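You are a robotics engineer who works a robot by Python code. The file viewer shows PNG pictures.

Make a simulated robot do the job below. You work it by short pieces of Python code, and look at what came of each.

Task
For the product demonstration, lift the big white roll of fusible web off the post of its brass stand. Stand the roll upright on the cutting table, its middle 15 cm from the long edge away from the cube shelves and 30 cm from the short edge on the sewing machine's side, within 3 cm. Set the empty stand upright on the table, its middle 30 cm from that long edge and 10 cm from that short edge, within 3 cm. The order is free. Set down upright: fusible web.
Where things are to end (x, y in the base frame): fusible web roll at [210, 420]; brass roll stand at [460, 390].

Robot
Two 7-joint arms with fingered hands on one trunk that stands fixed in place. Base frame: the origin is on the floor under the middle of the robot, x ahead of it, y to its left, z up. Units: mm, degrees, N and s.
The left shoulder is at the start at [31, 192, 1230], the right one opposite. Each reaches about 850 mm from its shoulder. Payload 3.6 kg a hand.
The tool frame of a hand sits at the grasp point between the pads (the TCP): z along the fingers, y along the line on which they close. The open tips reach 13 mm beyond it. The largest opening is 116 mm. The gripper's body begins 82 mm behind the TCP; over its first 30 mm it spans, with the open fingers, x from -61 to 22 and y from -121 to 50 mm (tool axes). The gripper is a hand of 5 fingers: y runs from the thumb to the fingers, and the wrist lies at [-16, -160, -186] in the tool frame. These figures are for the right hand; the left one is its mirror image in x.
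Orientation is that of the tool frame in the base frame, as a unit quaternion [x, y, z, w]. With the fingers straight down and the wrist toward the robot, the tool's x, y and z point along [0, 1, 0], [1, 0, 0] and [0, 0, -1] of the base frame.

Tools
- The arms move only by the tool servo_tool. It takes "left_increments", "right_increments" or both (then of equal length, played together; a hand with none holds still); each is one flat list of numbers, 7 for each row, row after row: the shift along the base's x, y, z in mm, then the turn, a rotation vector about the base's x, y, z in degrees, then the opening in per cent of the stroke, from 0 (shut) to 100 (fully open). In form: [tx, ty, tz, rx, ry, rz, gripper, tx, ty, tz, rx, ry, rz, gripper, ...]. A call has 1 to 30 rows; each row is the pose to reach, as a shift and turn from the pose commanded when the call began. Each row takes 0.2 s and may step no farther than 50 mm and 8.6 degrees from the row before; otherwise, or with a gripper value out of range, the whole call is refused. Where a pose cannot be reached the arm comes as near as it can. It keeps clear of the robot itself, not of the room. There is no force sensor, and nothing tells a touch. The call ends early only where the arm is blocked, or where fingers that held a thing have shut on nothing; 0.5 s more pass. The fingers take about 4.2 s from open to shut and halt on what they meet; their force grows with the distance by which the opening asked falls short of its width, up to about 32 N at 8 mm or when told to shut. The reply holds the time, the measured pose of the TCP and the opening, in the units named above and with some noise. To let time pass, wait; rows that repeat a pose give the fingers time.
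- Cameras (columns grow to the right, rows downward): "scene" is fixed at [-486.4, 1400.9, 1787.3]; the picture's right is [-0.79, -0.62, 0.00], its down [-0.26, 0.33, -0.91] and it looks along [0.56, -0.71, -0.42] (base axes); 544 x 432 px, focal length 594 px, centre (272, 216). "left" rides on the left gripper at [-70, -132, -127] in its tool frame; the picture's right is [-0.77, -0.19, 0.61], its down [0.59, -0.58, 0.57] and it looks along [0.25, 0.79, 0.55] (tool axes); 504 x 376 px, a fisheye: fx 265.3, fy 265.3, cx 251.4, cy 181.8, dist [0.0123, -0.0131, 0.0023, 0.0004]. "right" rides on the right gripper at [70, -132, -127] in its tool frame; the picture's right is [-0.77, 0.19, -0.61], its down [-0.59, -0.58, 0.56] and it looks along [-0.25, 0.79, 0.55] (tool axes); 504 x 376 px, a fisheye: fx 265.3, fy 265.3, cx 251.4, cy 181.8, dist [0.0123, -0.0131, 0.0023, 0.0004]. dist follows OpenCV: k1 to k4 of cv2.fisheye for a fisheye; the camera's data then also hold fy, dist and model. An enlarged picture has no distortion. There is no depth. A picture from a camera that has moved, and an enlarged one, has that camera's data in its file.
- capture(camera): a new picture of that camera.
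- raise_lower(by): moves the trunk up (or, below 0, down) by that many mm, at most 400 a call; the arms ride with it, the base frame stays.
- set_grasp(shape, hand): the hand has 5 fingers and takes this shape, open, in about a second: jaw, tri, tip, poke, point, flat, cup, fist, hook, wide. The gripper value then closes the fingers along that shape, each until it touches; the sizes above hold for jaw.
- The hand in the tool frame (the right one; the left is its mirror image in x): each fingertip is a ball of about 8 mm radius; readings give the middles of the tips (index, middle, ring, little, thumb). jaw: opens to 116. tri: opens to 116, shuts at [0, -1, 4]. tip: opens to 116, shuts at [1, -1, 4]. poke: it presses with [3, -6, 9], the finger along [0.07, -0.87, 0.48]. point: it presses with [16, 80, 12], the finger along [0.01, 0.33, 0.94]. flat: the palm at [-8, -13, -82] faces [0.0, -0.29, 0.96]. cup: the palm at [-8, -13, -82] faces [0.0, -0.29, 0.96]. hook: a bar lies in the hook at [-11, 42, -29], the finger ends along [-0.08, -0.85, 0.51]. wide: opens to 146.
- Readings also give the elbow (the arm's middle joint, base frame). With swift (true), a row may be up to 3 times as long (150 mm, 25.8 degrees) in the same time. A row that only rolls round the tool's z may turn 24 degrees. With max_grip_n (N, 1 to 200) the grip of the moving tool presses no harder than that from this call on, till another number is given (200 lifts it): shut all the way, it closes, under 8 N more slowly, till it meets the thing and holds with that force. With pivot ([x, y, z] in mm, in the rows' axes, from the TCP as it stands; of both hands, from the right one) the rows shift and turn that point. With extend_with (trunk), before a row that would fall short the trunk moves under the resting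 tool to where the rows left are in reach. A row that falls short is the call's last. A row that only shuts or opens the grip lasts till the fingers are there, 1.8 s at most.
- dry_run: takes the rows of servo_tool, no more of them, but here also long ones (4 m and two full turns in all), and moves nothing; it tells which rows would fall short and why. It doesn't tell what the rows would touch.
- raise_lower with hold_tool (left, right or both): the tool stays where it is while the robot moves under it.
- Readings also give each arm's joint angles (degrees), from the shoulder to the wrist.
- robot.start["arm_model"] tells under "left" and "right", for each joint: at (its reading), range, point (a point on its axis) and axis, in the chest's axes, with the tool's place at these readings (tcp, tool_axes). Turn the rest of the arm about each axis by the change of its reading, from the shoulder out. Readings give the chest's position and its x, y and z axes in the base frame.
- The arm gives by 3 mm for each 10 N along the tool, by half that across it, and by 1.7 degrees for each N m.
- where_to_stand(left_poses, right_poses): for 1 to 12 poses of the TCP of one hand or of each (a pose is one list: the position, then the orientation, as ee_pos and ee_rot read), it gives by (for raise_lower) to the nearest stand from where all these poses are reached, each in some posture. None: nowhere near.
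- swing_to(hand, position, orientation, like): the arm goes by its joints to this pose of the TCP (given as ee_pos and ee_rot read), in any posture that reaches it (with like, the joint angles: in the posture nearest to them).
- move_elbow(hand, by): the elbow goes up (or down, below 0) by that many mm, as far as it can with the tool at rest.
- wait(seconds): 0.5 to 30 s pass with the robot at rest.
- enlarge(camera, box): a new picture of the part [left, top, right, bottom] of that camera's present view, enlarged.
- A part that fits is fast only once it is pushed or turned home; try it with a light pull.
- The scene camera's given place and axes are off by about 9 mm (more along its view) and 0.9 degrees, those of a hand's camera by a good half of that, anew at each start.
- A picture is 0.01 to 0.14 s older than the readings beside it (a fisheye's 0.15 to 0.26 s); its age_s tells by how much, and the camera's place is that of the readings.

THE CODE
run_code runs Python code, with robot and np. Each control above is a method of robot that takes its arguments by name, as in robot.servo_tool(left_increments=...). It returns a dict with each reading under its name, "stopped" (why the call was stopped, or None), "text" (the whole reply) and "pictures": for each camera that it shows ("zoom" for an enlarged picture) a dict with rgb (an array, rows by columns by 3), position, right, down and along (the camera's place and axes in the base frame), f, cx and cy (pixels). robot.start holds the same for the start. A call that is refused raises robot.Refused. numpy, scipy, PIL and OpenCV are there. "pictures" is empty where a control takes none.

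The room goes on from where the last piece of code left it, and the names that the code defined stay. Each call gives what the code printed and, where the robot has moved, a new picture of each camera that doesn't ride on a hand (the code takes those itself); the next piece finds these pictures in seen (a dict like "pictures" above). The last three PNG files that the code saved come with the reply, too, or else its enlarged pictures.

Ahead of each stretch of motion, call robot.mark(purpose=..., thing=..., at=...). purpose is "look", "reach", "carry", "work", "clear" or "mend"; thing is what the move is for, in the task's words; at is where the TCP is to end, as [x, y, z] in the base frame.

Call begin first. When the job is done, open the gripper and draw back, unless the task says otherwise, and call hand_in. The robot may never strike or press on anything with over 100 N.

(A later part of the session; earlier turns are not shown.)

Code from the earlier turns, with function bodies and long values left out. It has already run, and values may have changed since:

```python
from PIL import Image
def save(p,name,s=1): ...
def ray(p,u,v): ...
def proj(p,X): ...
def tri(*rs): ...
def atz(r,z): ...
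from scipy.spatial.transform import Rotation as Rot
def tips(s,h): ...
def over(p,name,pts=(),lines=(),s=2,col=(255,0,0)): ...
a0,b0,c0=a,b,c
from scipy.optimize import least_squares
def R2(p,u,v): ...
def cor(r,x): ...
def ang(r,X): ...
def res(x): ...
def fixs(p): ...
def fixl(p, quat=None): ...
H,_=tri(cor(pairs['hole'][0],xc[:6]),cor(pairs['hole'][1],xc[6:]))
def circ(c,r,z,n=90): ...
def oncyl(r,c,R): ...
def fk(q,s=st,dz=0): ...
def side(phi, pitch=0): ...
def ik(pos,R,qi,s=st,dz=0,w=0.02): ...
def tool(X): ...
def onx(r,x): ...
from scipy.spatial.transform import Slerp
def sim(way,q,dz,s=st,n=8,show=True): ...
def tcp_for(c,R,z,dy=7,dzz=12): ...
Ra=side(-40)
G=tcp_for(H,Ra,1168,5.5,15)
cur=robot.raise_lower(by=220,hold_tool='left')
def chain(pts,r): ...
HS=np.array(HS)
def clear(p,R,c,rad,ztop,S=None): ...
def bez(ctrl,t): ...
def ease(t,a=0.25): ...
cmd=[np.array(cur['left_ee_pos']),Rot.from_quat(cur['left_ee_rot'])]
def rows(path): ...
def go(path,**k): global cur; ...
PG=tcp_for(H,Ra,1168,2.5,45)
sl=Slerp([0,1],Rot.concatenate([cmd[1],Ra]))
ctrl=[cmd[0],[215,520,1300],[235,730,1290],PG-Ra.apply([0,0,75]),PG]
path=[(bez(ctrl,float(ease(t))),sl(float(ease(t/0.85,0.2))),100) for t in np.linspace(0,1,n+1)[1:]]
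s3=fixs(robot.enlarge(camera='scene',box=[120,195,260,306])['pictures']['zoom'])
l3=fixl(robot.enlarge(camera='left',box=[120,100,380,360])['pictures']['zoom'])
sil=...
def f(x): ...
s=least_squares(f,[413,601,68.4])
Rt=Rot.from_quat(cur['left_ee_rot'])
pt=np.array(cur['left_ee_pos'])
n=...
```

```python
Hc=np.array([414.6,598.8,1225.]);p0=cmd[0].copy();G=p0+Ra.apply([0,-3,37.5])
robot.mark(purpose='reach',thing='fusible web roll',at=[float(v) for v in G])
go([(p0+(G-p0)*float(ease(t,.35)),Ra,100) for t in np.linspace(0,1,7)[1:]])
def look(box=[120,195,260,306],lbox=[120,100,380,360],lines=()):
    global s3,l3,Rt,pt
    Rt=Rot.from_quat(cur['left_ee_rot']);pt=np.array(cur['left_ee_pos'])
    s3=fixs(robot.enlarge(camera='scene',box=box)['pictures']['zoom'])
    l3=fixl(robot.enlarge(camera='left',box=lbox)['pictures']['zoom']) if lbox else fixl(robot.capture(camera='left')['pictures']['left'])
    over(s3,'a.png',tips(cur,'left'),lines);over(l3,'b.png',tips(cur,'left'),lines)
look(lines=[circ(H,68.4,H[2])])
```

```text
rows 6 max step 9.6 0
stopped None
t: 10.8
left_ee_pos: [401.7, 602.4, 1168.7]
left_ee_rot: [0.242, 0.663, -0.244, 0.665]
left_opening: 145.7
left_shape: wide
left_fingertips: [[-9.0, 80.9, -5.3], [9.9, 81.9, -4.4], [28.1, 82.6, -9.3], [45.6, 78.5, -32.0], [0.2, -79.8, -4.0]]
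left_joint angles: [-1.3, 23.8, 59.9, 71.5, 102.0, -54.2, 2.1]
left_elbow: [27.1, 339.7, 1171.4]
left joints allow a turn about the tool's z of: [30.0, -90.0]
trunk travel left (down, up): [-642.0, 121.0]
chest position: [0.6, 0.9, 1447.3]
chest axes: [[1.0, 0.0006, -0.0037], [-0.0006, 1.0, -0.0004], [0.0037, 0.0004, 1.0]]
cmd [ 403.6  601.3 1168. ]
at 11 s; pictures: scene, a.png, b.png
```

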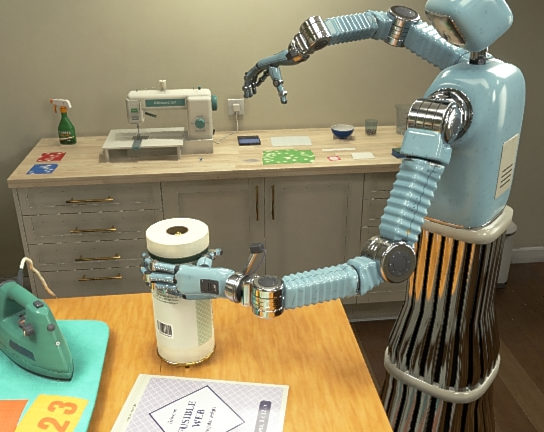

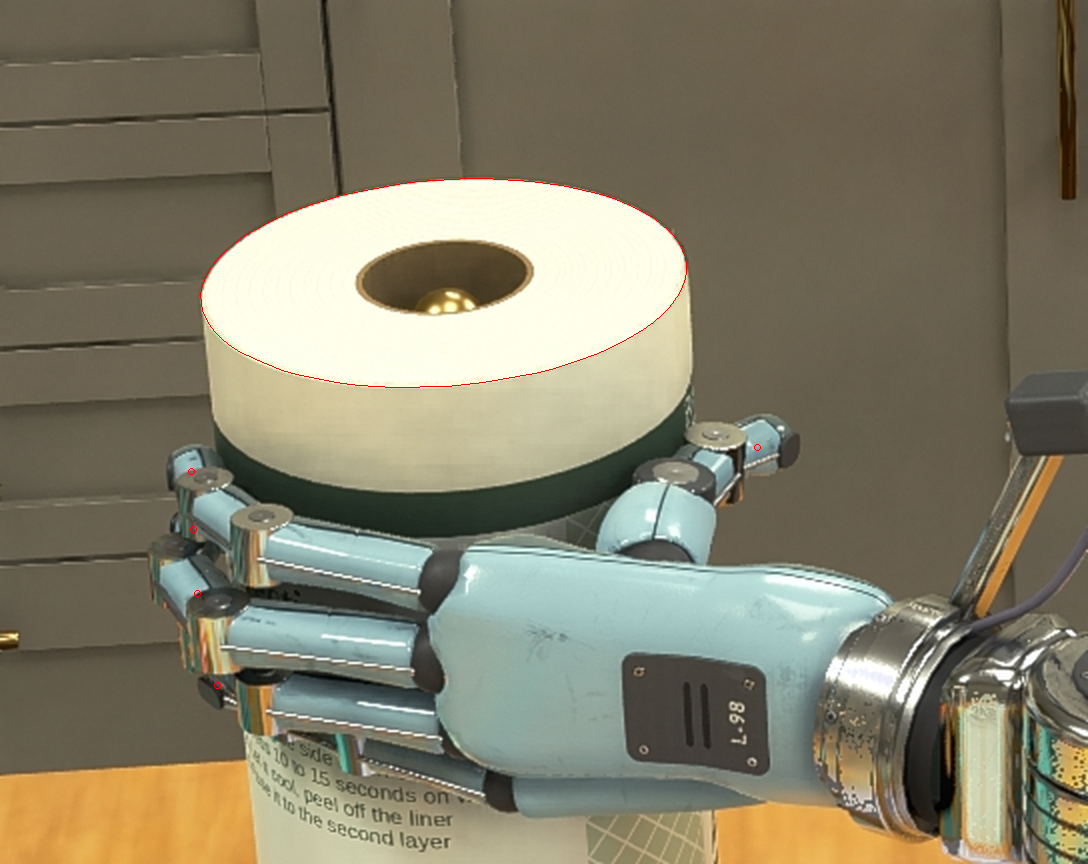

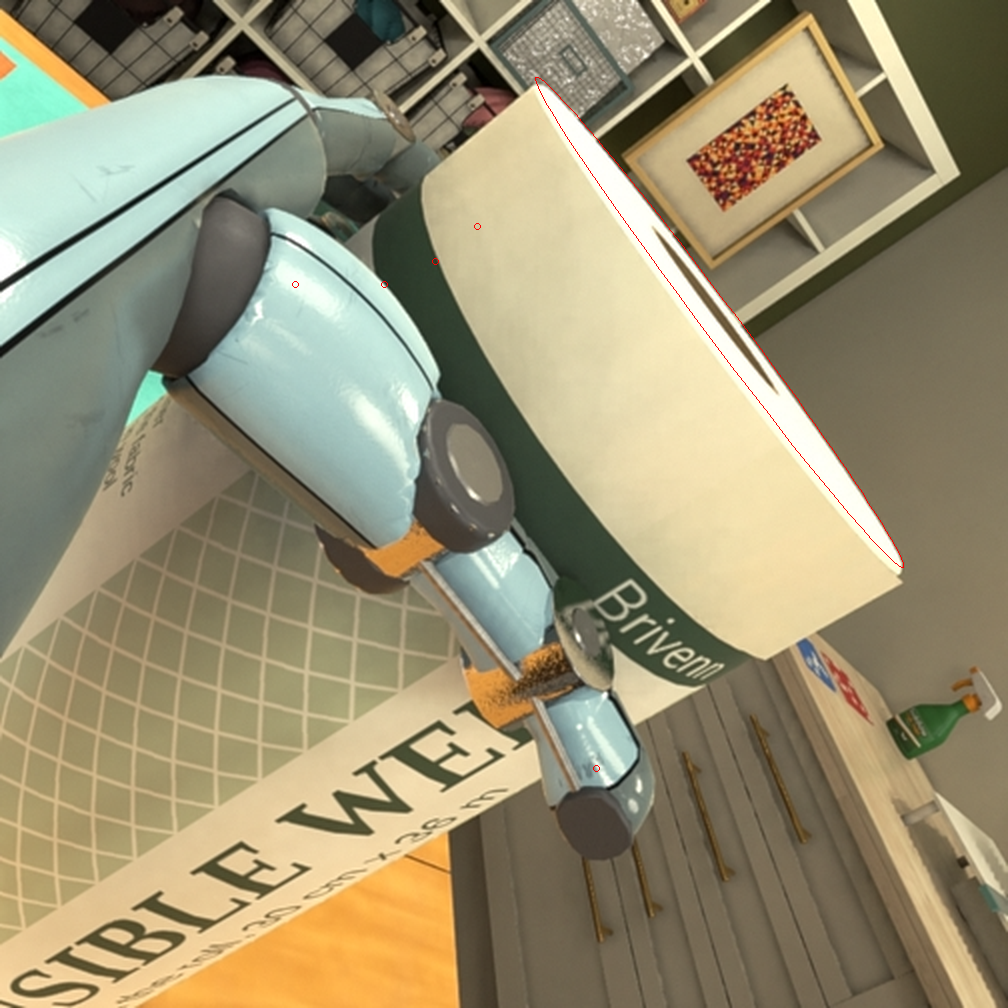

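```python
go([(G,Ra,0)])
look(lines=[circ(H,68.4,H[2])])
```

```text
rows 1 max step 0 0
stopped None
t: 12.1
left_ee_pos: [401.7, 602.5, 1168.9]
left_ee_rot: [0.242, 0.663, -0.242, 0.666]
left_opening: 132.0
left_shape: wide
left_fingertips: [[-9.3, 74.1, 0.0], [9.4, 75.0, -0.8], [28.3, 74.5, -4.6], [44.5, 70.9, -25.1], [-0.5, -73.4, 0.0]]
left_joint angles: [-1.4, 23.7, 60.0, 71.6, 101.9, -54.0, 2.1]
left_elbow: [25.8, 342.2, 1174.5]
left joints allow a turn about the tool's z of: [30.0, -90.0]
trunk travel left (down, up): [-642.0, 121.0]
chest position: [0.5, 0.7, 1447.3]
chest axes: [[1.0, 0.0001, -0.0036], [-0.0001, 1.0, -0.0003], [0.0036, 0.0003, 1.0]]
cmd [ 403.6  601.3 1168. ]
at 12 s; pictures: scene, a.png, b.png
```

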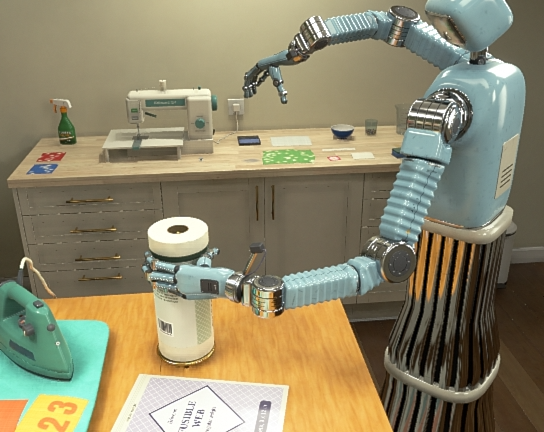

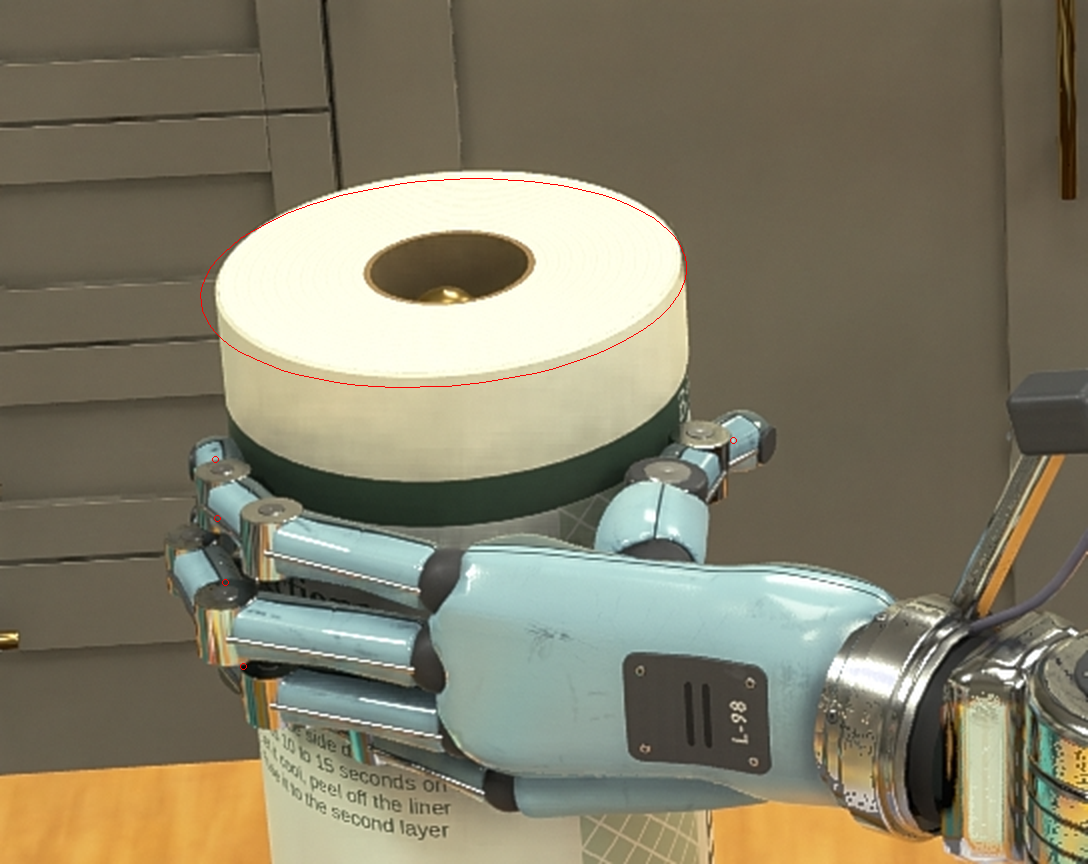

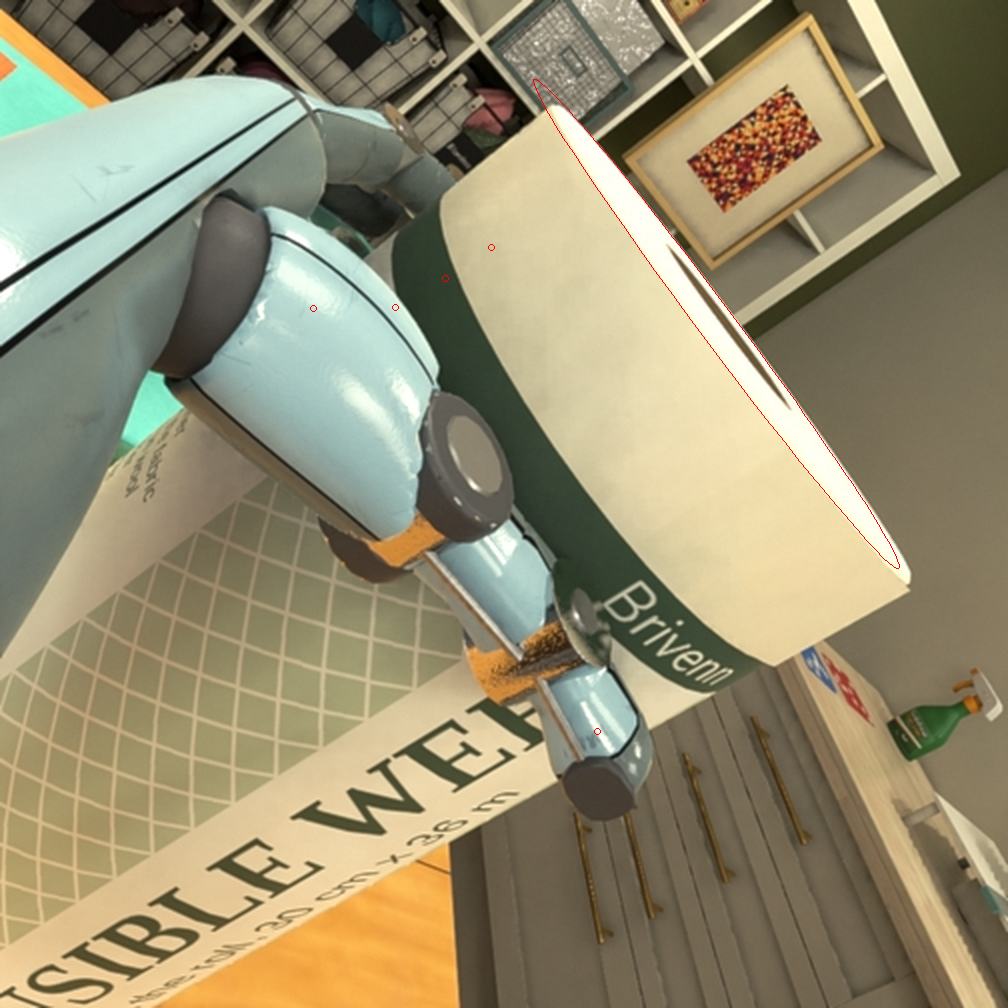

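```python
lg=l3;sg=s3
bg=fixs(robot.enlarge(camera='scene',box=[140,315,230,386])['pictures']['zoom'])
robot.mark(purpose='carry',thing='fusible web roll',at=[198,433,1154])
go([(G+[0,0,z],Ra,0) for z in(2,7,14,20)])
look(lines=[circ(H,68.4,H[2]+20)])
b1=fixs(robot.enlarge(camera='scene',box=[140,315,230,386])['pictures']['zoom'])
Image.fromarray(np.hstack([bg['rgb'],b1['rgb']]).astype(np.uint8)).save('c.png')
```

```text
rows 4 max step 7.0 0
stopped None
t: 13.4
left_ee_pos: [404.2, 602.9, 1188.9]
left_ee_rot: [0.241, 0.663, -0.243, 0.665]
left_opening: 99.5
left_shape: wide
left_fingertips: [[-8.0, 53.5, 5.5], [9.2, 57.3, 5.0], [27.3, 66.5, -1.0], [43.8, 68.2, -20.8], [-0.1, -54.1, 6.2]]
left_joint angles: [-2.4, 24.3, 59.1, 75.7, 100.4, -52.7, 7.0]
left_elbow: [22.7, 345.4, 1169.5]
left joints allow a turn about the tool's z of: [30.0, -100.0]
trunk travel left (down, up): [-642.0, 121.0]
chest position: [1.0, 1.1, 1447.3]
chest axes: [[1.0, -0.0004, -0.0039], [0.0004, 1.0, -0.0006], [0.0039, 0.0006, 1.0]]
cmd [ 403.6  601.3 1188. ]
at 13 s; pictures: scene, a.png, b.png, c.png
```

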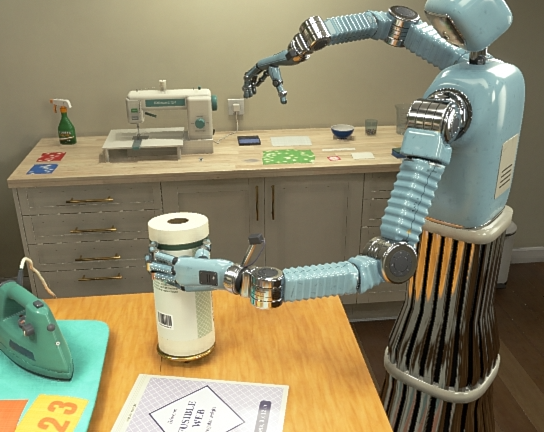

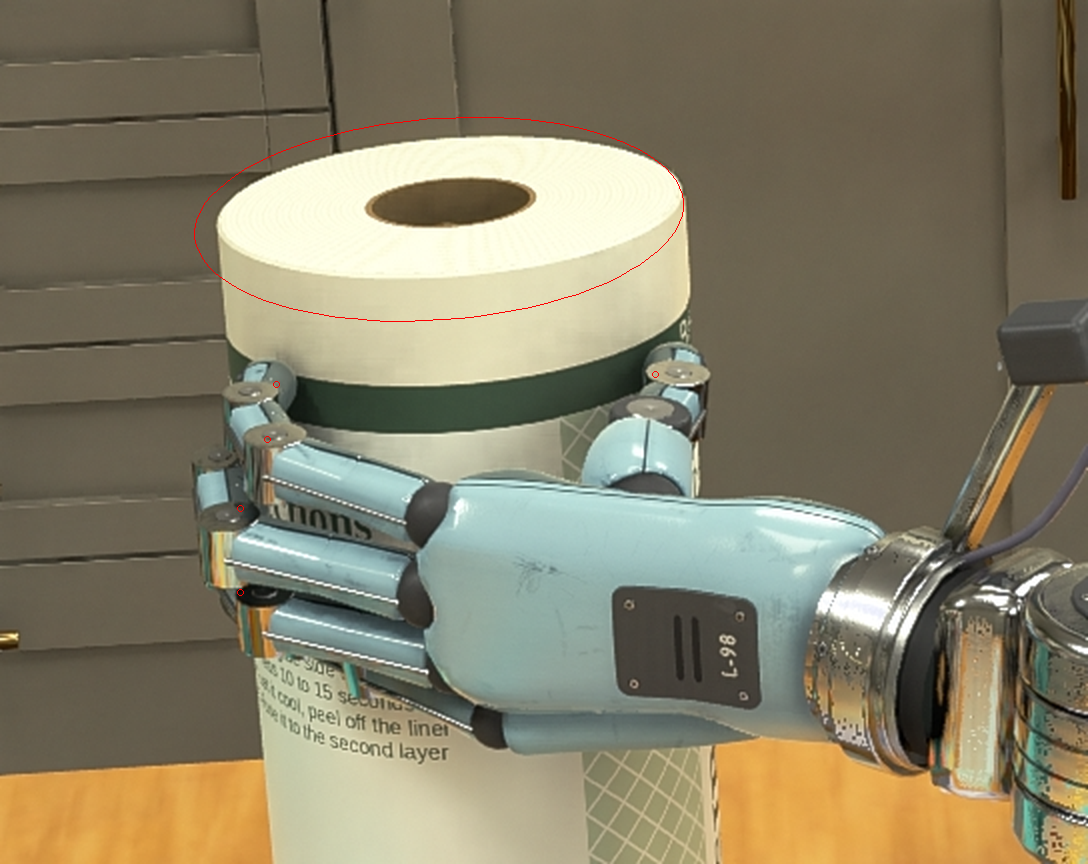

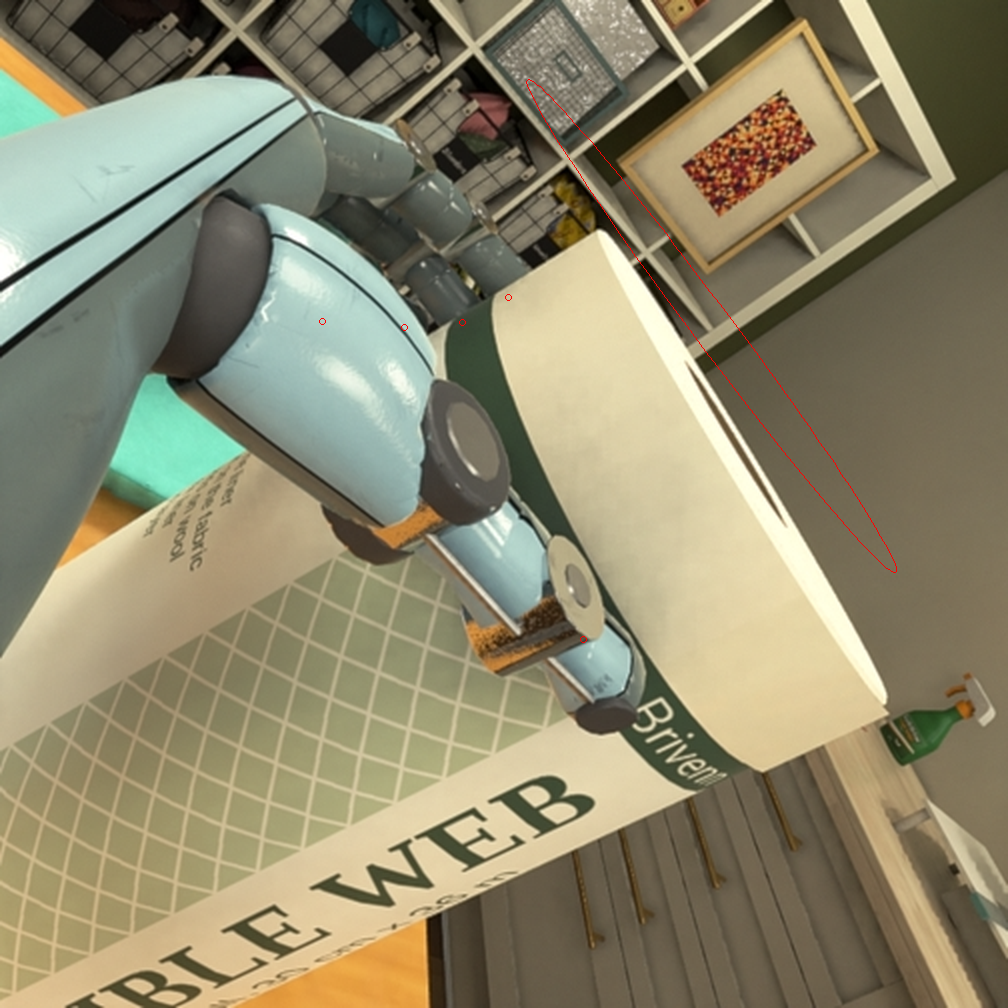

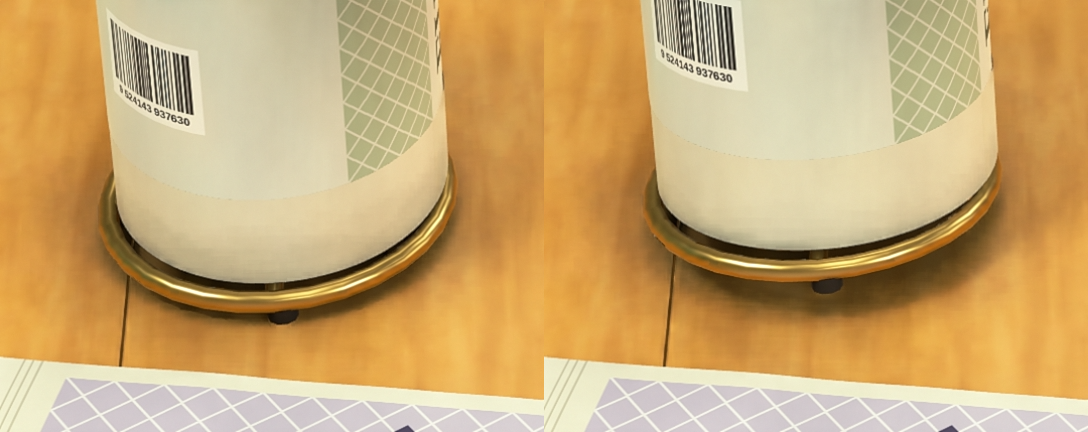

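```python
s4=fixs(robot.enlarge(camera='scene',box=[80,200,320,390])['pictures']['zoom']);save(s4,'a.png',2)
l4=fixl(robot.capture(camera='left')['pictures']['left']);save(l4,'b.png',2)
l5=fixl(robot.enlarge(camera='left',box=[120,100,380,360])['pictures']['zoom']);save(l5,'c.png',2)
```

```text
at 13 s; pictures: a.png, b.png, c.png
```

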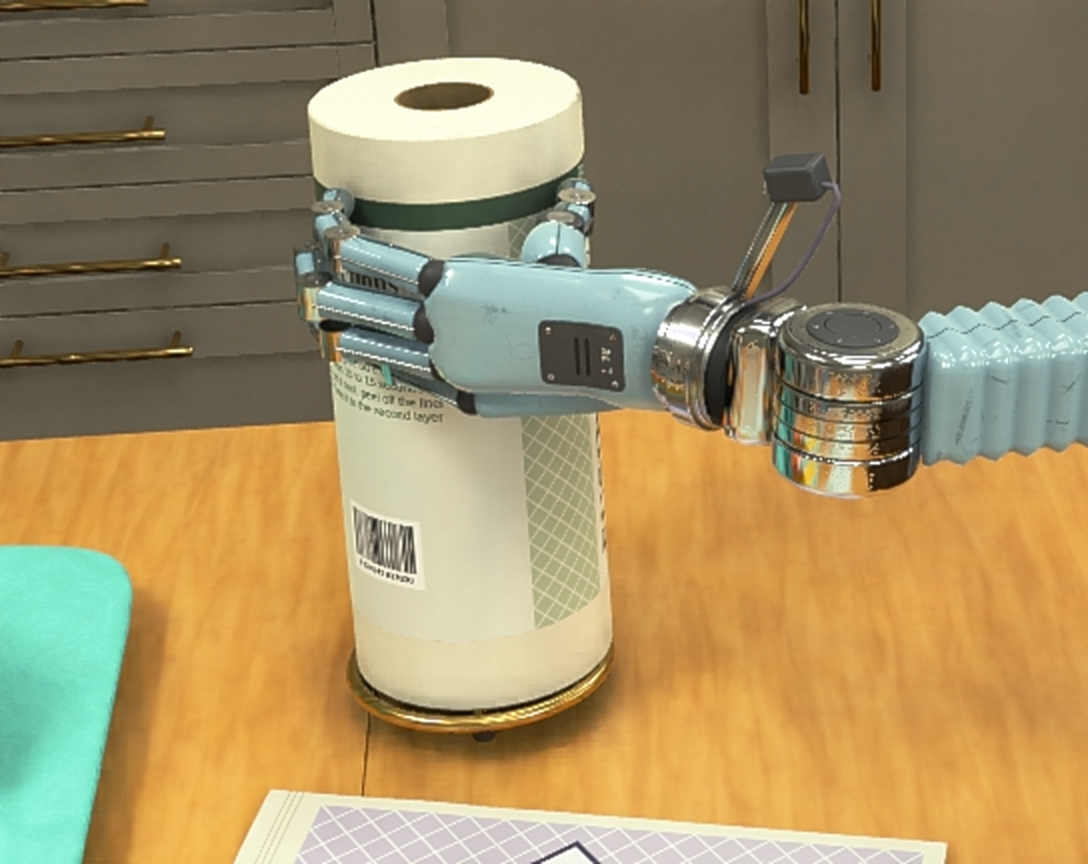

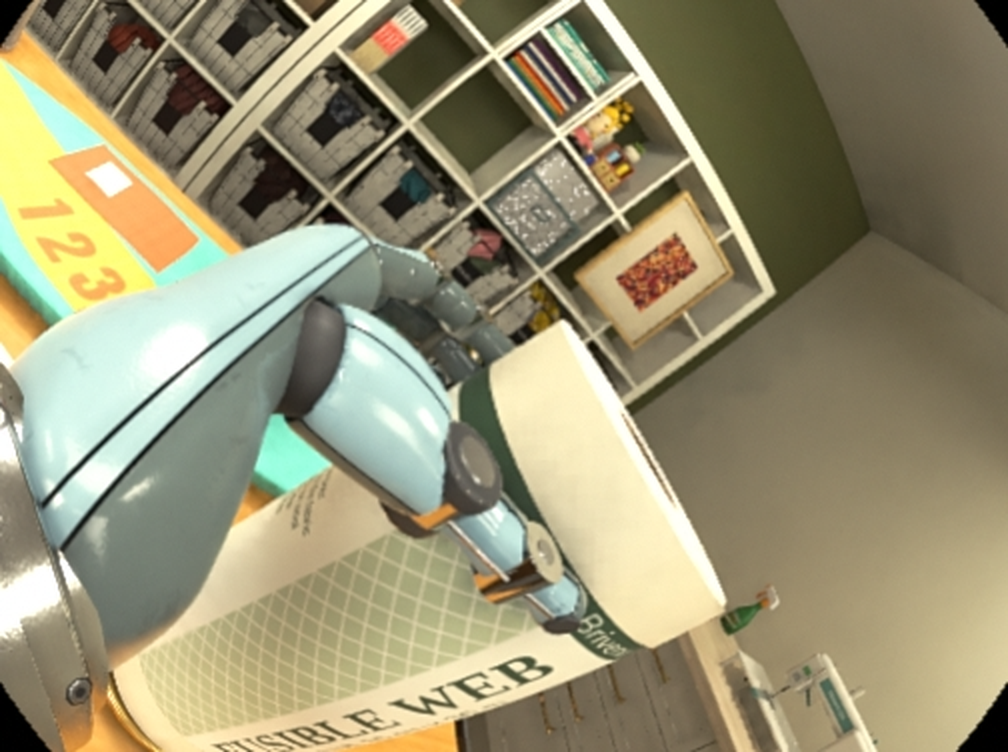

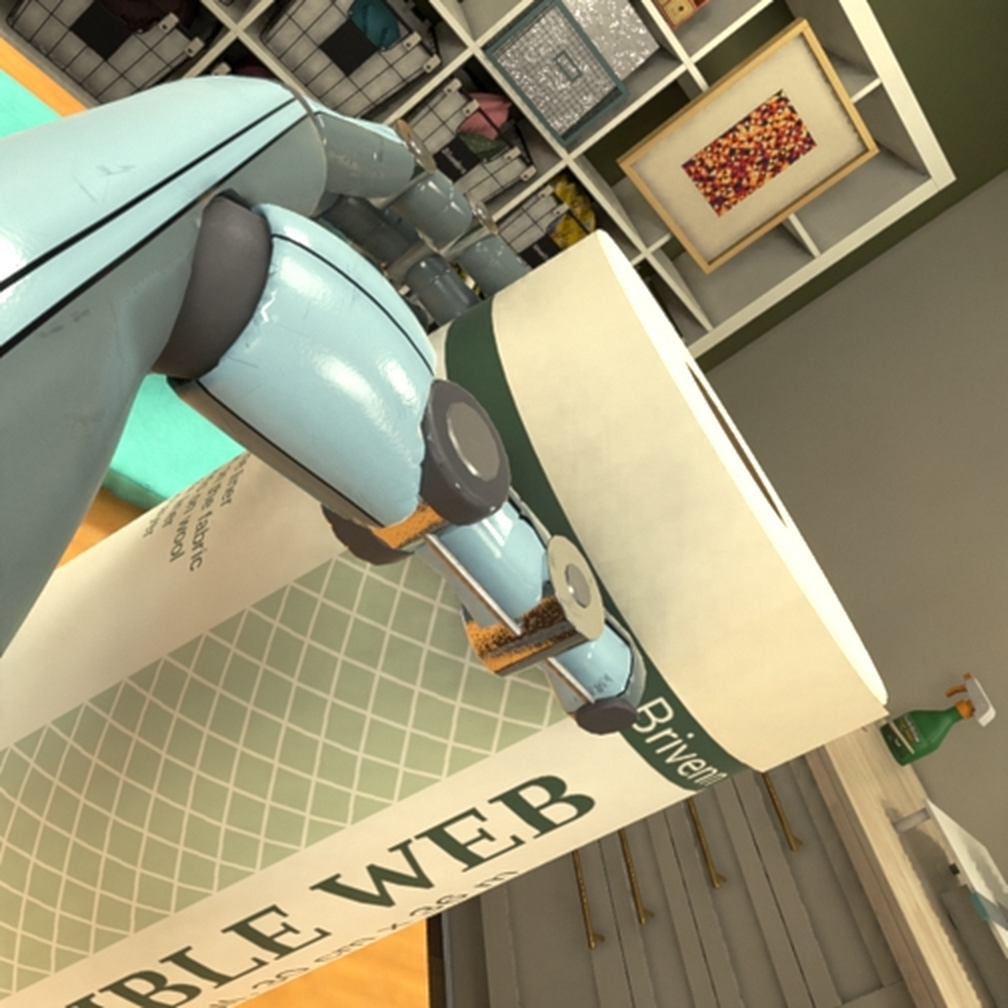

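```python
robot.mark(purpose='mend',thing='fusible web roll',at=[float(v) for v in G+[0,0,8]])
gs=[66,70,73.5,77,80,83,85.5,88,90.5,93,95.5,98,100]
go([(G+[0,0,20-12*min(1,(i+1)/11)],Ra,g) for i,g in enumerate(gs)])
look(lines=[circ(H,68.4,H[2])])
b1=fixs(robot.enlarge(camera='scene',box=[140,315,230,386])['pictures']['zoom'])
Image.fromarray(np.hstack([b0['rgb'],b1['rgb']]).astype(np.uint8)).save('c.png')
```

```text
rows 13 max step 1.1 0
stopped None
t: 16.5
left_ee_pos: [403.7, 601.2, 1176.2]
left_ee_rot: [0.242, 0.664, -0.244, 0.664]
left_opening: 145.7
left_shape: wide
left_fingertips: [[-9.0, 80.9, -4.6], [9.8, 80.9, -5.2], [27.6, 81.0, -10.5], [44.5, 75.1, -29.3], [-0.1, -81.2, -4.3]]
left_joint angles: [-1.8, 23.9, 59.6, 73.3, 101.3, -53.6, 4.0]
left_elbow: [22.3, 341.8, 1172.2]
left joints allow a turn about the tool's z of: [30.0, -100.0]
trunk travel left (down, up): [-642.0, 121.0]
chest position: [0.9, 0.8, 1447.3]
chest axes: [[1.0, -0.0003, -0.0039], [0.0003, 1.0, -0.0004], [0.0039, 0.0004, 1.0]]
cmd [ 403.6  601.3 1176. ]
at 16 s; pictures: scene, a.png, b.png, c.png
```

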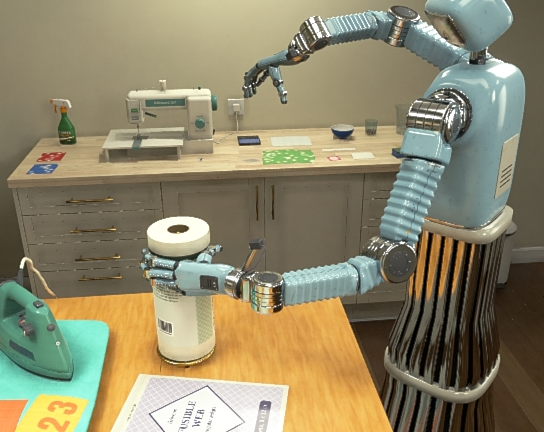

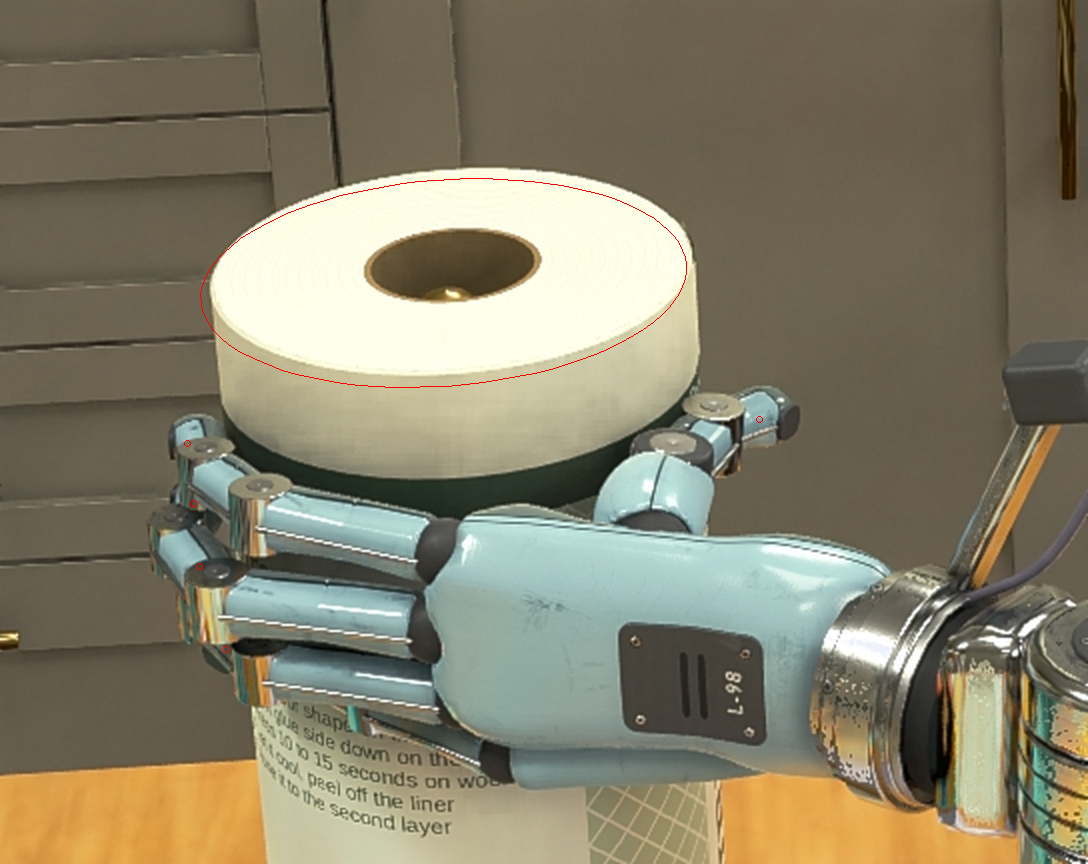

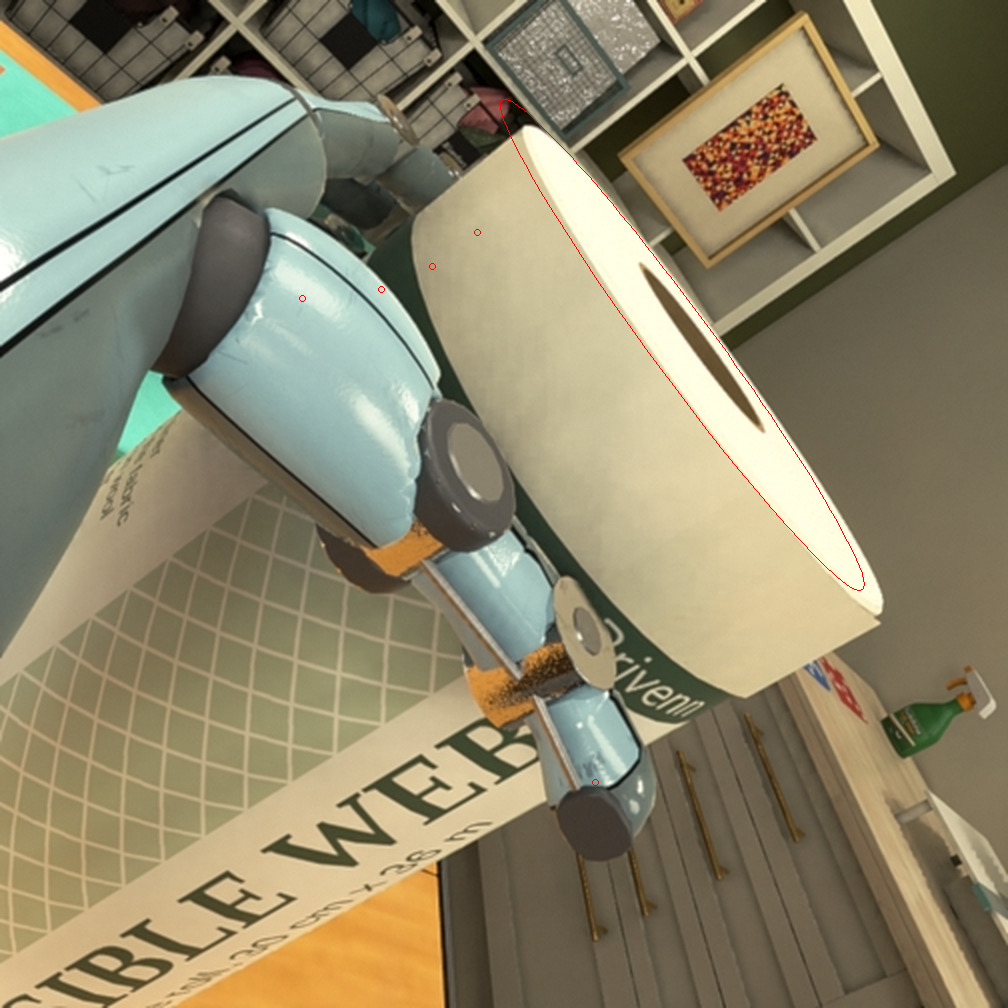

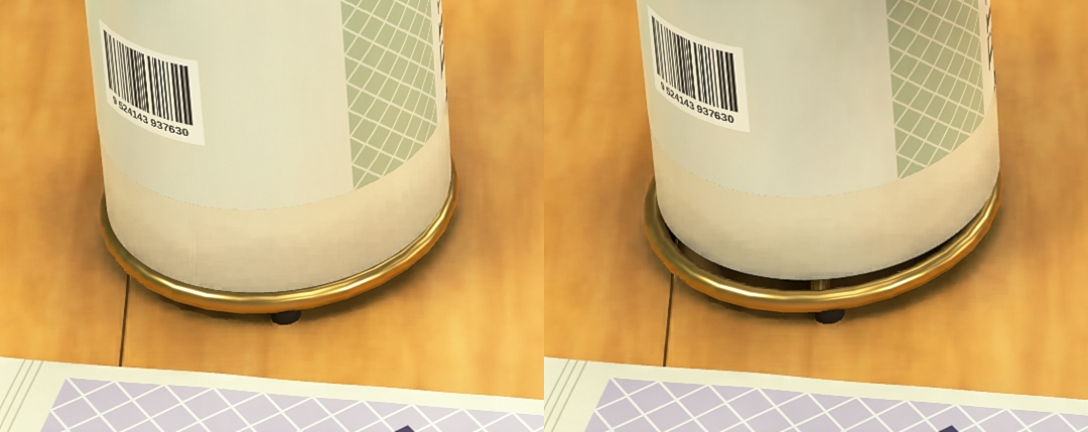

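```python
a1=fixs(robot.enlarge(camera='scene',box=[135,205,225,276])['pictures']['zoom']);save(a1,'a.png',2)
print('hole now',tri(R2(s3,452.5,265),R2(l3,702,347)), atz(R2(s3,452.5,265),H[2]),'before',H)
print('thumb IP at 99',tri(R2(s4,577,195),R2(l5,575,585)))
pt_=np.array([404.2,602.9,1188.9])
for n,u,v in[('IP',(577,195),(575,585)),('MCP',(563,216),(470,445)),('iDIP',(329,207),(485,218)),('iPIP',(340,230),(415,145))]:
    X,e=tri(R2(s4,*u),R2(l5,*v));print(n,Rt.inv().apply(X-pt_),round(e[0],1))
def top(head,tilt=0):
    # fingers down, tool y at this heading; tilt lowers the fingers' side
    R=side(head-90,90);return R*Rot.from_rotvec([np.radians(tilt),0,0])
print(top(0,8).apply([0,1,0]))
qn=np.array(cur['left_joint angles'])
def wall(c,head,z): return np.array([c[0]+45.7*np.cos(np.radians(head)),c[1]+45.7*np.sin(np.radians(head)),z])
C1=[417,592]
for h1_,h2_,h3_ in((-25,-25,-25),(-20,10,-10),(-15,0,-10),(0,0,0)):
    print(h1_,h2_,h3_)
    way=[(cmd[0],cmd[1]),(wall(C1,h1_,1280),top(h1_,8)),(wall(C1,h1_,1210),top(h1_,8)),(wall(C1,h2_,1540),top(h2_,8)),(wall([210,420],h3_,1480),top(h3_,8)),(wall([210,420],h3_,1194),top(h3_,8))]
    sim(way,qn,0,s=cur,n=6)
```

```text
hole now (array([ 417.4,  593.6, 1225. ]), [np.float64(0.20458476970837194), np.float64(0.20458476970850176)]) [ 417.6  593.5 1224.6] before [ 412.8  600.7 1224.6]
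thumb IP at 99 (array([ 352.7,  569.2, 1201.9]), [np.float64(0.4292221913104891), np.float64(0.429222191310687)])
IP [-12.9 -59.  -17.5] 0.4
MCP [-18.1 -49.6 -49.4] 0.1
iDIP [-18.8  59.5 -18.2] 0.7
iPIP [-21.6  54.5 -50.7] 0.2
[ 1.  -0.  -0.1]
-25 -25 -25
[ 458.4  572.7 1280. ] [ 25.2  70.4  19.7  58.6  81.9 -90.8 -49.6] err 0.0 margin 24 elbow [ 130.1  481.1 1380.7]
[ 458.4  572.7 1210. ] [ 19.9  65.   20.2  58.4  80.6 -85.  -53.9] err 0.0 margin 25 elbow [ 121.7  473.4 1346. ]
[ 458.4  572.7 1540. ] [ 105.    77.8  -30.8   10.7   70.2 -105.5  -60.9] err 8.7 margin 7 elbow [ 194.9  418.2 1613.4]
[ 251.4  400.7 1480. ] [132.3 137.6 -87.1 115.6 120.3 -94.9 -10.6] err 51.9 margin 2 elbow [ -63.6  480.3 1479.3]
[ 251.4  400.7 1194. ] [  69.1  137.3 -110.9  130.5  140.1  -20.   -64.6] err 15.9 margin 2 elbow [ -88.1  448.9 1579.9]
-20 10 -10
[ 459.9  576.4 1280. ] [ 22.4  70.7  20.3  61.9  81.2 -87.8 -43.7] err 0.0 margin 27 elbow [ 121.1  483.3 1377.7]
[ 459.9  576.4 1210. ] [ 17.4  65.2  20.6  61.8  79.7 -81.9 -47.9] err 0.0 margin 28 elbow [ 112.6  475.  1342.8]
[ 462.   599.9 1540. ] [  75.4   82.6   -5.6   47.6   58.9 -102.4  -16.4] err 0.0 margin 13 elbow [ 176.   460.  1539.7]
[ 255.   412.1 1480. ] [  -7.8   81.2   73.3  115.9  104.3 -113.    13.4] err 0.0 margin 2 elbow [  11.1  505.6 1427.3]
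[ 255.   412.1 1194. ] [-22.7  33.5  53.2 134.5  71.1 -94.7 -16.3] err 0.0 margin 4 elbow [ -84.9  379.5 1217.2]
-15 0 -10
[ 461.1  580.2 1280. ] [ 19.8  71.1  20.8  65.   80.2 -84.9 -37.7] err 0.0 margin 30 elbow [ 112.6  485.3 1375.6]
[ 461.1  580.2 1210. ] [ 15.1  65.4  20.8  64.9  78.4 -78.9 -41.7] err 0.0 margin 31 elbow [ 104.   476.6 1340.5]
[ 462.7  592.  1540. ] [  80.9   81.5   -7.5   40.2   61.1 -103.6  -27.9] err 0.0 margin 11 elbow [ 182.4  453.  1552. ]
[ 255.   412.1 1480. ] [  -7.8   81.2   73.3  115.9  104.3 -113.    13.4] err 0.0 margin 2 elbow [  11.1  505.6 1427.3]
[ 255.   412.1 1194. ] [-22.7  33.5  53.2 134.5  71.1 -94.7 -16.3] err 0.0 margin 4 elbow [ -84.9  379.5 1217.2]
0 0 0
[ 462.7  592.  1280. ] [ 13.4  72.5  21.1  73.2  74.9 -77.9 -19. ] err 0.0 margin 37 elbow [  90.9  490.3 1374.2]
[ 462.7  592.  1210. ] [  9.2  66.5  20.3  73.1  72.4 -71.5 -22.1] err 0.0 margin 38 elbow [  82.1  481.  1338.7]
[ 462.7  592.  1540. ] [  81.    81.9   -8.8   40.2   62.3 -103.3  -27.7] err 0.0 margin 12 elbow [ 181.1  453.5 1552.6]
[ 255.7  420.  1480. ] [ -11.3   82.    75.8  118.5   99.9 -113.    21.4] err 0.0 margin 2 elbow [   2.7  505.6 1432.8]
[ 255.7  420.  1194. ] [-25.6  34.   51.8 137.6  65.1 -91.   -6. ] err 0.0 margin 4 elbow [ -98.9  379.6 1223.7]
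at 16 s; pictures: a.png
```

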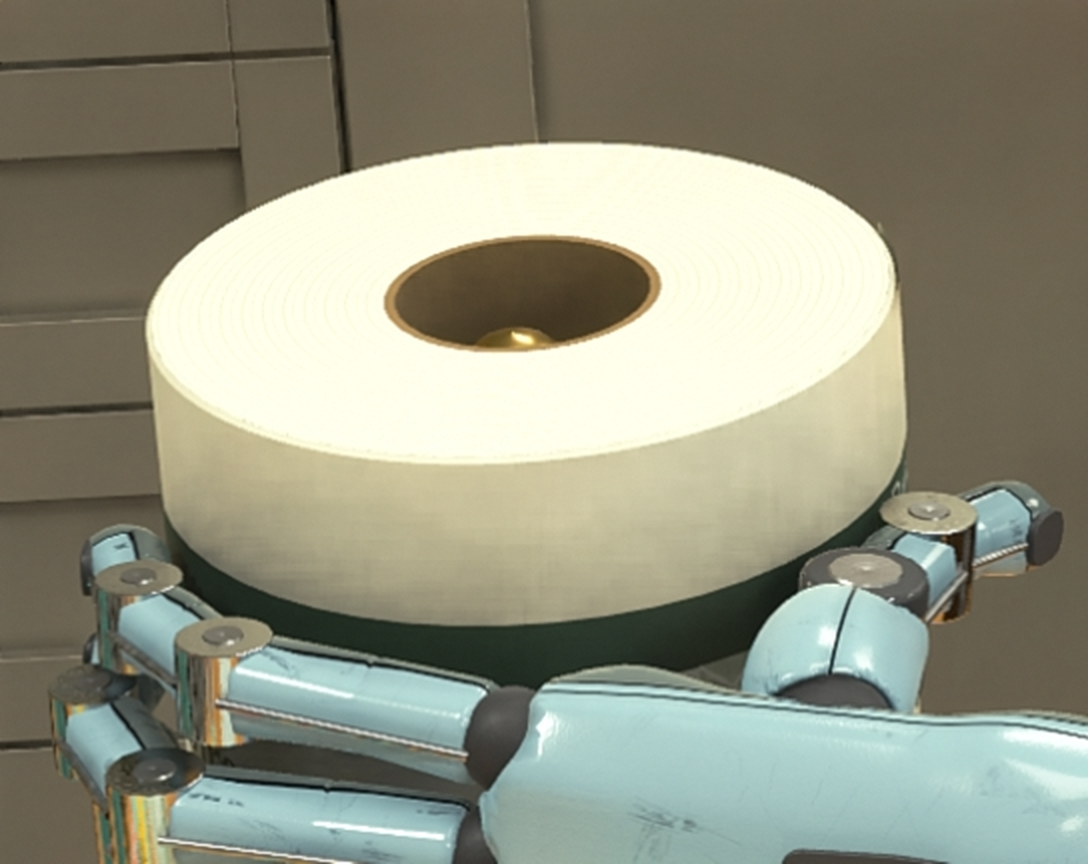

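```python
C1=np.array([418.3,592.6]);K1=np.array([412.8,600.5,1211.7])
for h1_,h2_,h3_,tl in((-10,-10,-10,6),(-10,0,0,6),(-10,-10,-10,0),(-5,-5,-15,6)):
    print(h1_,h2_,h3_,tl)
    way=[(cmd[0]+[-15,15,110],cmd[1]),(wall(C1,h1_,1280),top(h1_,tl)),(wall(C1,h1_,1210),top(h1_,tl)),(wall(C1,h2_,1540),top(h2_,tl)),(wall([310,500],h2_,1535),top(h2_,tl)),(wall([210,420],h3_,1400),top(h3_,tl)),(wall([210,420],h3_,1194),top(h3_,tl)),([413,600,1200],top(0,0)),([460,390,1200],top(0,0))]
    sim(way,qn,110,s=cur,n=5)
```

```text
-10 -10 -10 6
[ 463.3  584.7 1280. ] [ 11.6  59.8  23.9  66.6  73.7 -73.5 -40. ] err 0.0 margin 42 elbow [  94.8  465.6 1420.3]
[ 463.3  584.7 1210. ] [ 11.4  54.5  22.1  60.5  72.6 -67.4 -47.3] err 0.0 margin 43 elbow [  98.3  450.2 1394.8]
[ 463.3  584.7 1540. ] [ 41.7  80.6  14.4  57.6  77.5 -95.9 -30.4] err 0.0 margin 19 elbow [ 143.8  484.9 1568.4]
[ 355.   492.1 1535. ] [  12.1   71.7   49.8  100.    81.6 -110.2   -7.2] err 0.0 margin 5 elbow [  77.5  493.8 1488.1]
[ 255.   412.1 1400. ] [  -8.5   42.3   65.1  135.4   81.2 -112.8   -5.1] err 0.0 margin 2 elbow [ -10.8  422.  1345.6]
[ 255.   412.1 1194. ] [-20.4  13.2  49.5 126.2  57.8 -89.2 -39.6] err 0.0 margin 6 elbow [ -78.6  281.8 1272.6]
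[ 413  600 1200] [  7.1  36.6  49.9  75.2  53.8 -75.3 -48.4] err 0.0 margin 26 elbow [  76.2  395.4 1324.3]
[ 460  390 1200] [  5.   13.1  33.6 110.7  30.9 -78.  -24.4] err 0.0 margin 33 elbow [  73.1  278.1 1260.1]
-10 0 0 6
[ 463.3  584.7 1280. ] [ 11.6  59.8  23.9  66.6  73.7 -73.5 -40. ] err 0.0 margin 42 elbow [  94.8  465.6 1420.3]
[ 463.3  584.7 1210. ] [ 11.4  54.5  22.1  60.5  72.6 -67.4 -47.3] err 0.0 margin 43 elbow [  98.3  450.2 1394.8]
[ 464.   592.6 1540. ] [ 36.5  81.3  16.5  63.9  74.1 -92.6 -18.9] err 0.0 margin 22 elbow [ 131.9  489.1 1561.8]
[ 355.7  500.  1535. ] [   9.9   72.    50.4  103.8   76.7 -109.     1.5] err 0.0 margin 6 elbow [  70.2  494.9 1487.8]
[ 255.7  420.  1400. ] [  -9.3   41.9   65.   138.9   75.2 -112.5    2.6] err 0.0 margin 2 elbow [ -15.3  420.3 1344.5]
[ 255.7  420.  1194. ] [-22.   11.4  48.1 129.3  51.4 -84.9 -30.7] err 0.0 margin 4 elbow [ -86.8  270.8 1272.2]
[ 413  600 1200] [  6.1  37.4  48.5  75.2  55.3 -74.1 -47.6] err 0.0 margin 23 elbow [  71.4  398.8 1326.2]
[ 460  390 1200] [  4.1  14.6  32.2 110.7  31.7 -77.  -22.8] err 0.0 margin 33 elbow [  68.2  285.6 1261.6]
-10 -10 -10 0
[ 463.3  584.7 1280. ] [  8.2  56.8  28.8  68.7  76.  -70.5 -43.4] err 0.0 margin 44 elbow [  81.5  459.9 1404. ]
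[ 463.3  584.7 1210. ] [  8.6  51.5  27.2  61.9  75.5 -65.1 -52. ] err 0.0 margin 46 elbow [  86.4  443.5 1380.1]
[ 463.3  584.7 1540. ] [ 31.8  80.3  22.5  62.7  81.9 -90.8 -29.5] err 0.0 margin 24 elbow [ 123.4  491.5 1550.7]
[ 355.   492.1 1535. ] [   6.3   69.4   55.   103.1   83.6 -104.3   -7.9] err 0.0 margin 11 elbow [  58.2  492.6 1472.7]
[ 255.   412.1 1400. ] [ -11.7   38.2   68.3  136.5   82.8 -106.9   -9. ] err 0.0 margin 8 elbow [ -30.6  405.9 1332.9]
[ 255.   412.1 1194. ] [-20.5   8.9  53.3 125.   62.2 -86.4 -46.1] err 0.0 margin 7 elbow [ -80.6  259.9 1267.3]
[ 413  600 1200] [  7.6  36.1  50.7  75.2  53.  -75.9 -48.9] err 0.0 margin 27 elbow [  78.9  393.6 1323.3]
[ 460  390 1200] [  5.6  12.3  34.4 110.7  30.4 -78.6 -25.4] err 0.0 margin 33 elbow [  75.8  274.  1259.4]
-5 -5 -15 6
[ 463.8  588.6 1280. ] [  9.7  59.9  23.6  69.6  71.4 -70.9 -33.3] err 0.0 margin 44 elbow [  87.2  466.3 1418.1]
[ 463.8  588.6 1210. ] [  9.5  54.4  21.7  63.7  70.2 -64.5 -40.3] err 0.0 margin 45 elbow [  90.   450.5 1391.8]
[ 463.8  588.6 1540. ] [ 38.8  81.3  15.1  60.9  76.6 -93.7 -24.6] err 0.0 margin 21 elbow [ 136.3  487.6 1565.7]
[ 355.5  496.  1535. ] [  10.4   72.1   50.2  101.9   79.5 -109.    -2.8] err 0.0 margin 6 elbow [  71.7  494.9 1488.8]
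[ 254.1  408.2 1400. ] [  -8.2   42.7   64.9  133.6   84.2 -113.    -8.8] err 0.0 margin 2 elbow [  -9.3  423.7 1347.3]
[ 254.1  408.2 1194. ] [-19.8  14.5  49.7 124.5  60.7 -91.2 -43.5] err 0.0 margin 5 elbow [ -75.6  288.7 1273.9]
[ 413  600 1200] [  7.3  36.4  50.3  75.2  53.4 -75.6 -48.7] err 0.0 margin 26 elbow [  77.5  394.5 1323.8]
[ 460  390 1200] [  5.3  12.7  34.  110.7  30.6 -78.3 -24.9] err 0.0 margin 33 elbow [  74.4  276.1 1259.7]
at 16 s; pictures: none, as the robot has not moved
```

```python
hd=-12;Rw=top(hd,3);W=wall(C1,hd,1212)
robot.mark(purpose='mend',thing='fusible web roll',at=[float(v) for v in W])
p0=cmd[0].copy();bk=Ra.apply([0,0,-1.])
go([(p0+bk*a_+[0,0,b_],Ra,100) for a_,b_ in((4,0),(12,2),(20,7),(24,12))])
cur=robot.raise_lower(by=110);print(cur['text'])
cmd=[np.array(cur['left_ee_pos']),Rot.from_quat(cur['left_ee_rot'])]
PW=W+[0,0,55]
sl=Slerp([0,1],Rot.concatenate([cmd[1],Rw]));n=18
ctrl=[cmd[0],(cmd[0]+PW)/2+[0,0,25],PW]
path=[(bez(ctrl,float(ease(t))),sl(float(ease(t,0.18))),100-20*t) for t in np.linspace(0,1,n+1)[1:]]
print([round(clear(p,R,C1,68.5,1225)) for p,R,g in path])
print(robot.dry_run(left_increments=rows(path))['text'])
```

```text
rows 4 max step 9.4 0
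stopped None
t: 17.8
left_ee_pos: [385.9, 615.6, 1186.5]
left_ee_rot: [0.242, 0.664, -0.243, 0.665]
left_opening: 145.6
left_shape: wide
left_fingertips: [[-9.0, 80.9, -4.6], [9.8, 80.9, -5.2], [27.4, 81.8, -10.5], [44.5, 75.1, -29.3], [-0.1, -81.2, -4.3]]
left_joint angles: [-3.5, 25.8, 61.1, 73.2, 102.4, -55.2, 5.4]
left_elbow: [15.8, 349.7, 1178.4]
left joints allow a turn about the tool's z of: [30.0, -90.0]
trunk travel left (down, up): [-642.0, 121.0]
chest position: [1.2, 0.9, 1447.3]
chest axes: [[1.0, 0.0001, -0.0041], [-0.0001, 1.0, -0.0004], [0.0041, 0.0004, 1.0]]
cmd [ 385.2  616.8 1188. ]
t: 19.7
left_ee_pos: [386.1, 618.0, 1296.6]
left_ee_rot: [0.241, 0.663, -0.243, 0.665]
left_opening: 145.6
left_shape: wide
left_fingertips: [[-9.0, 80.9, -4.6], [9.8, 80.9, -5.2], [27.4, 81.8, -10.5], [44.5, 75.1, -29.3], [-0.1, -81.2, -4.3]]
left_joint angles: [-2.3, 25.4, 62.7, 72.5, 100.7, -56.6, 5.3]
left_elbow: [22.1, 347.9, 1287.9]
right_ee_pos: [594.3, 68.8, 1511.2]
right_ee_rot: [0.707, 0.708, 0.0, 0.0]
right_opening: 116.0
right_shape: jaw
right_fingertips: [[9.4, 66.3, 4.5], [-10.8, 66.0, 5.4], [-28.6, 66.0, 0.1], [-43.5, 67.2, -20.9], [-0.1, -67.1, 3.8]]
right_joint angles: [108.8, 34.6, -82.4, 87.3, -114.6, 76.0, -99.0]
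right_elbow: [330.3, -215.5, 1702.0]
trunk travel left (down, up): [-752.0, 11.0]
chest position: [-0.0, 0.7, 1558.5]
chest axes: [[1.0, 0.0, 0.0002], [0.0, 1.0, -0.0004], [-0.0002, 0.0004, 1.0]]
[32, 34, 39, 45, 51, 54, 51, 48, 46, 45, 43, 42, 41, 40, 40, 40, 40, 40]
rows 18 max step 7.6 7.2
every row is in reach
left fingertips at the last pose, as now bent (base frame): [[538.0, 556.0, 1270.0], [543.0, 574.0, 1270.0], [548.0, 591.0, 1275.0], [546.0, 608.0, 1294.0], [383.0, 598.0, 1277.0]]
at 20 s; pictures: scene
```

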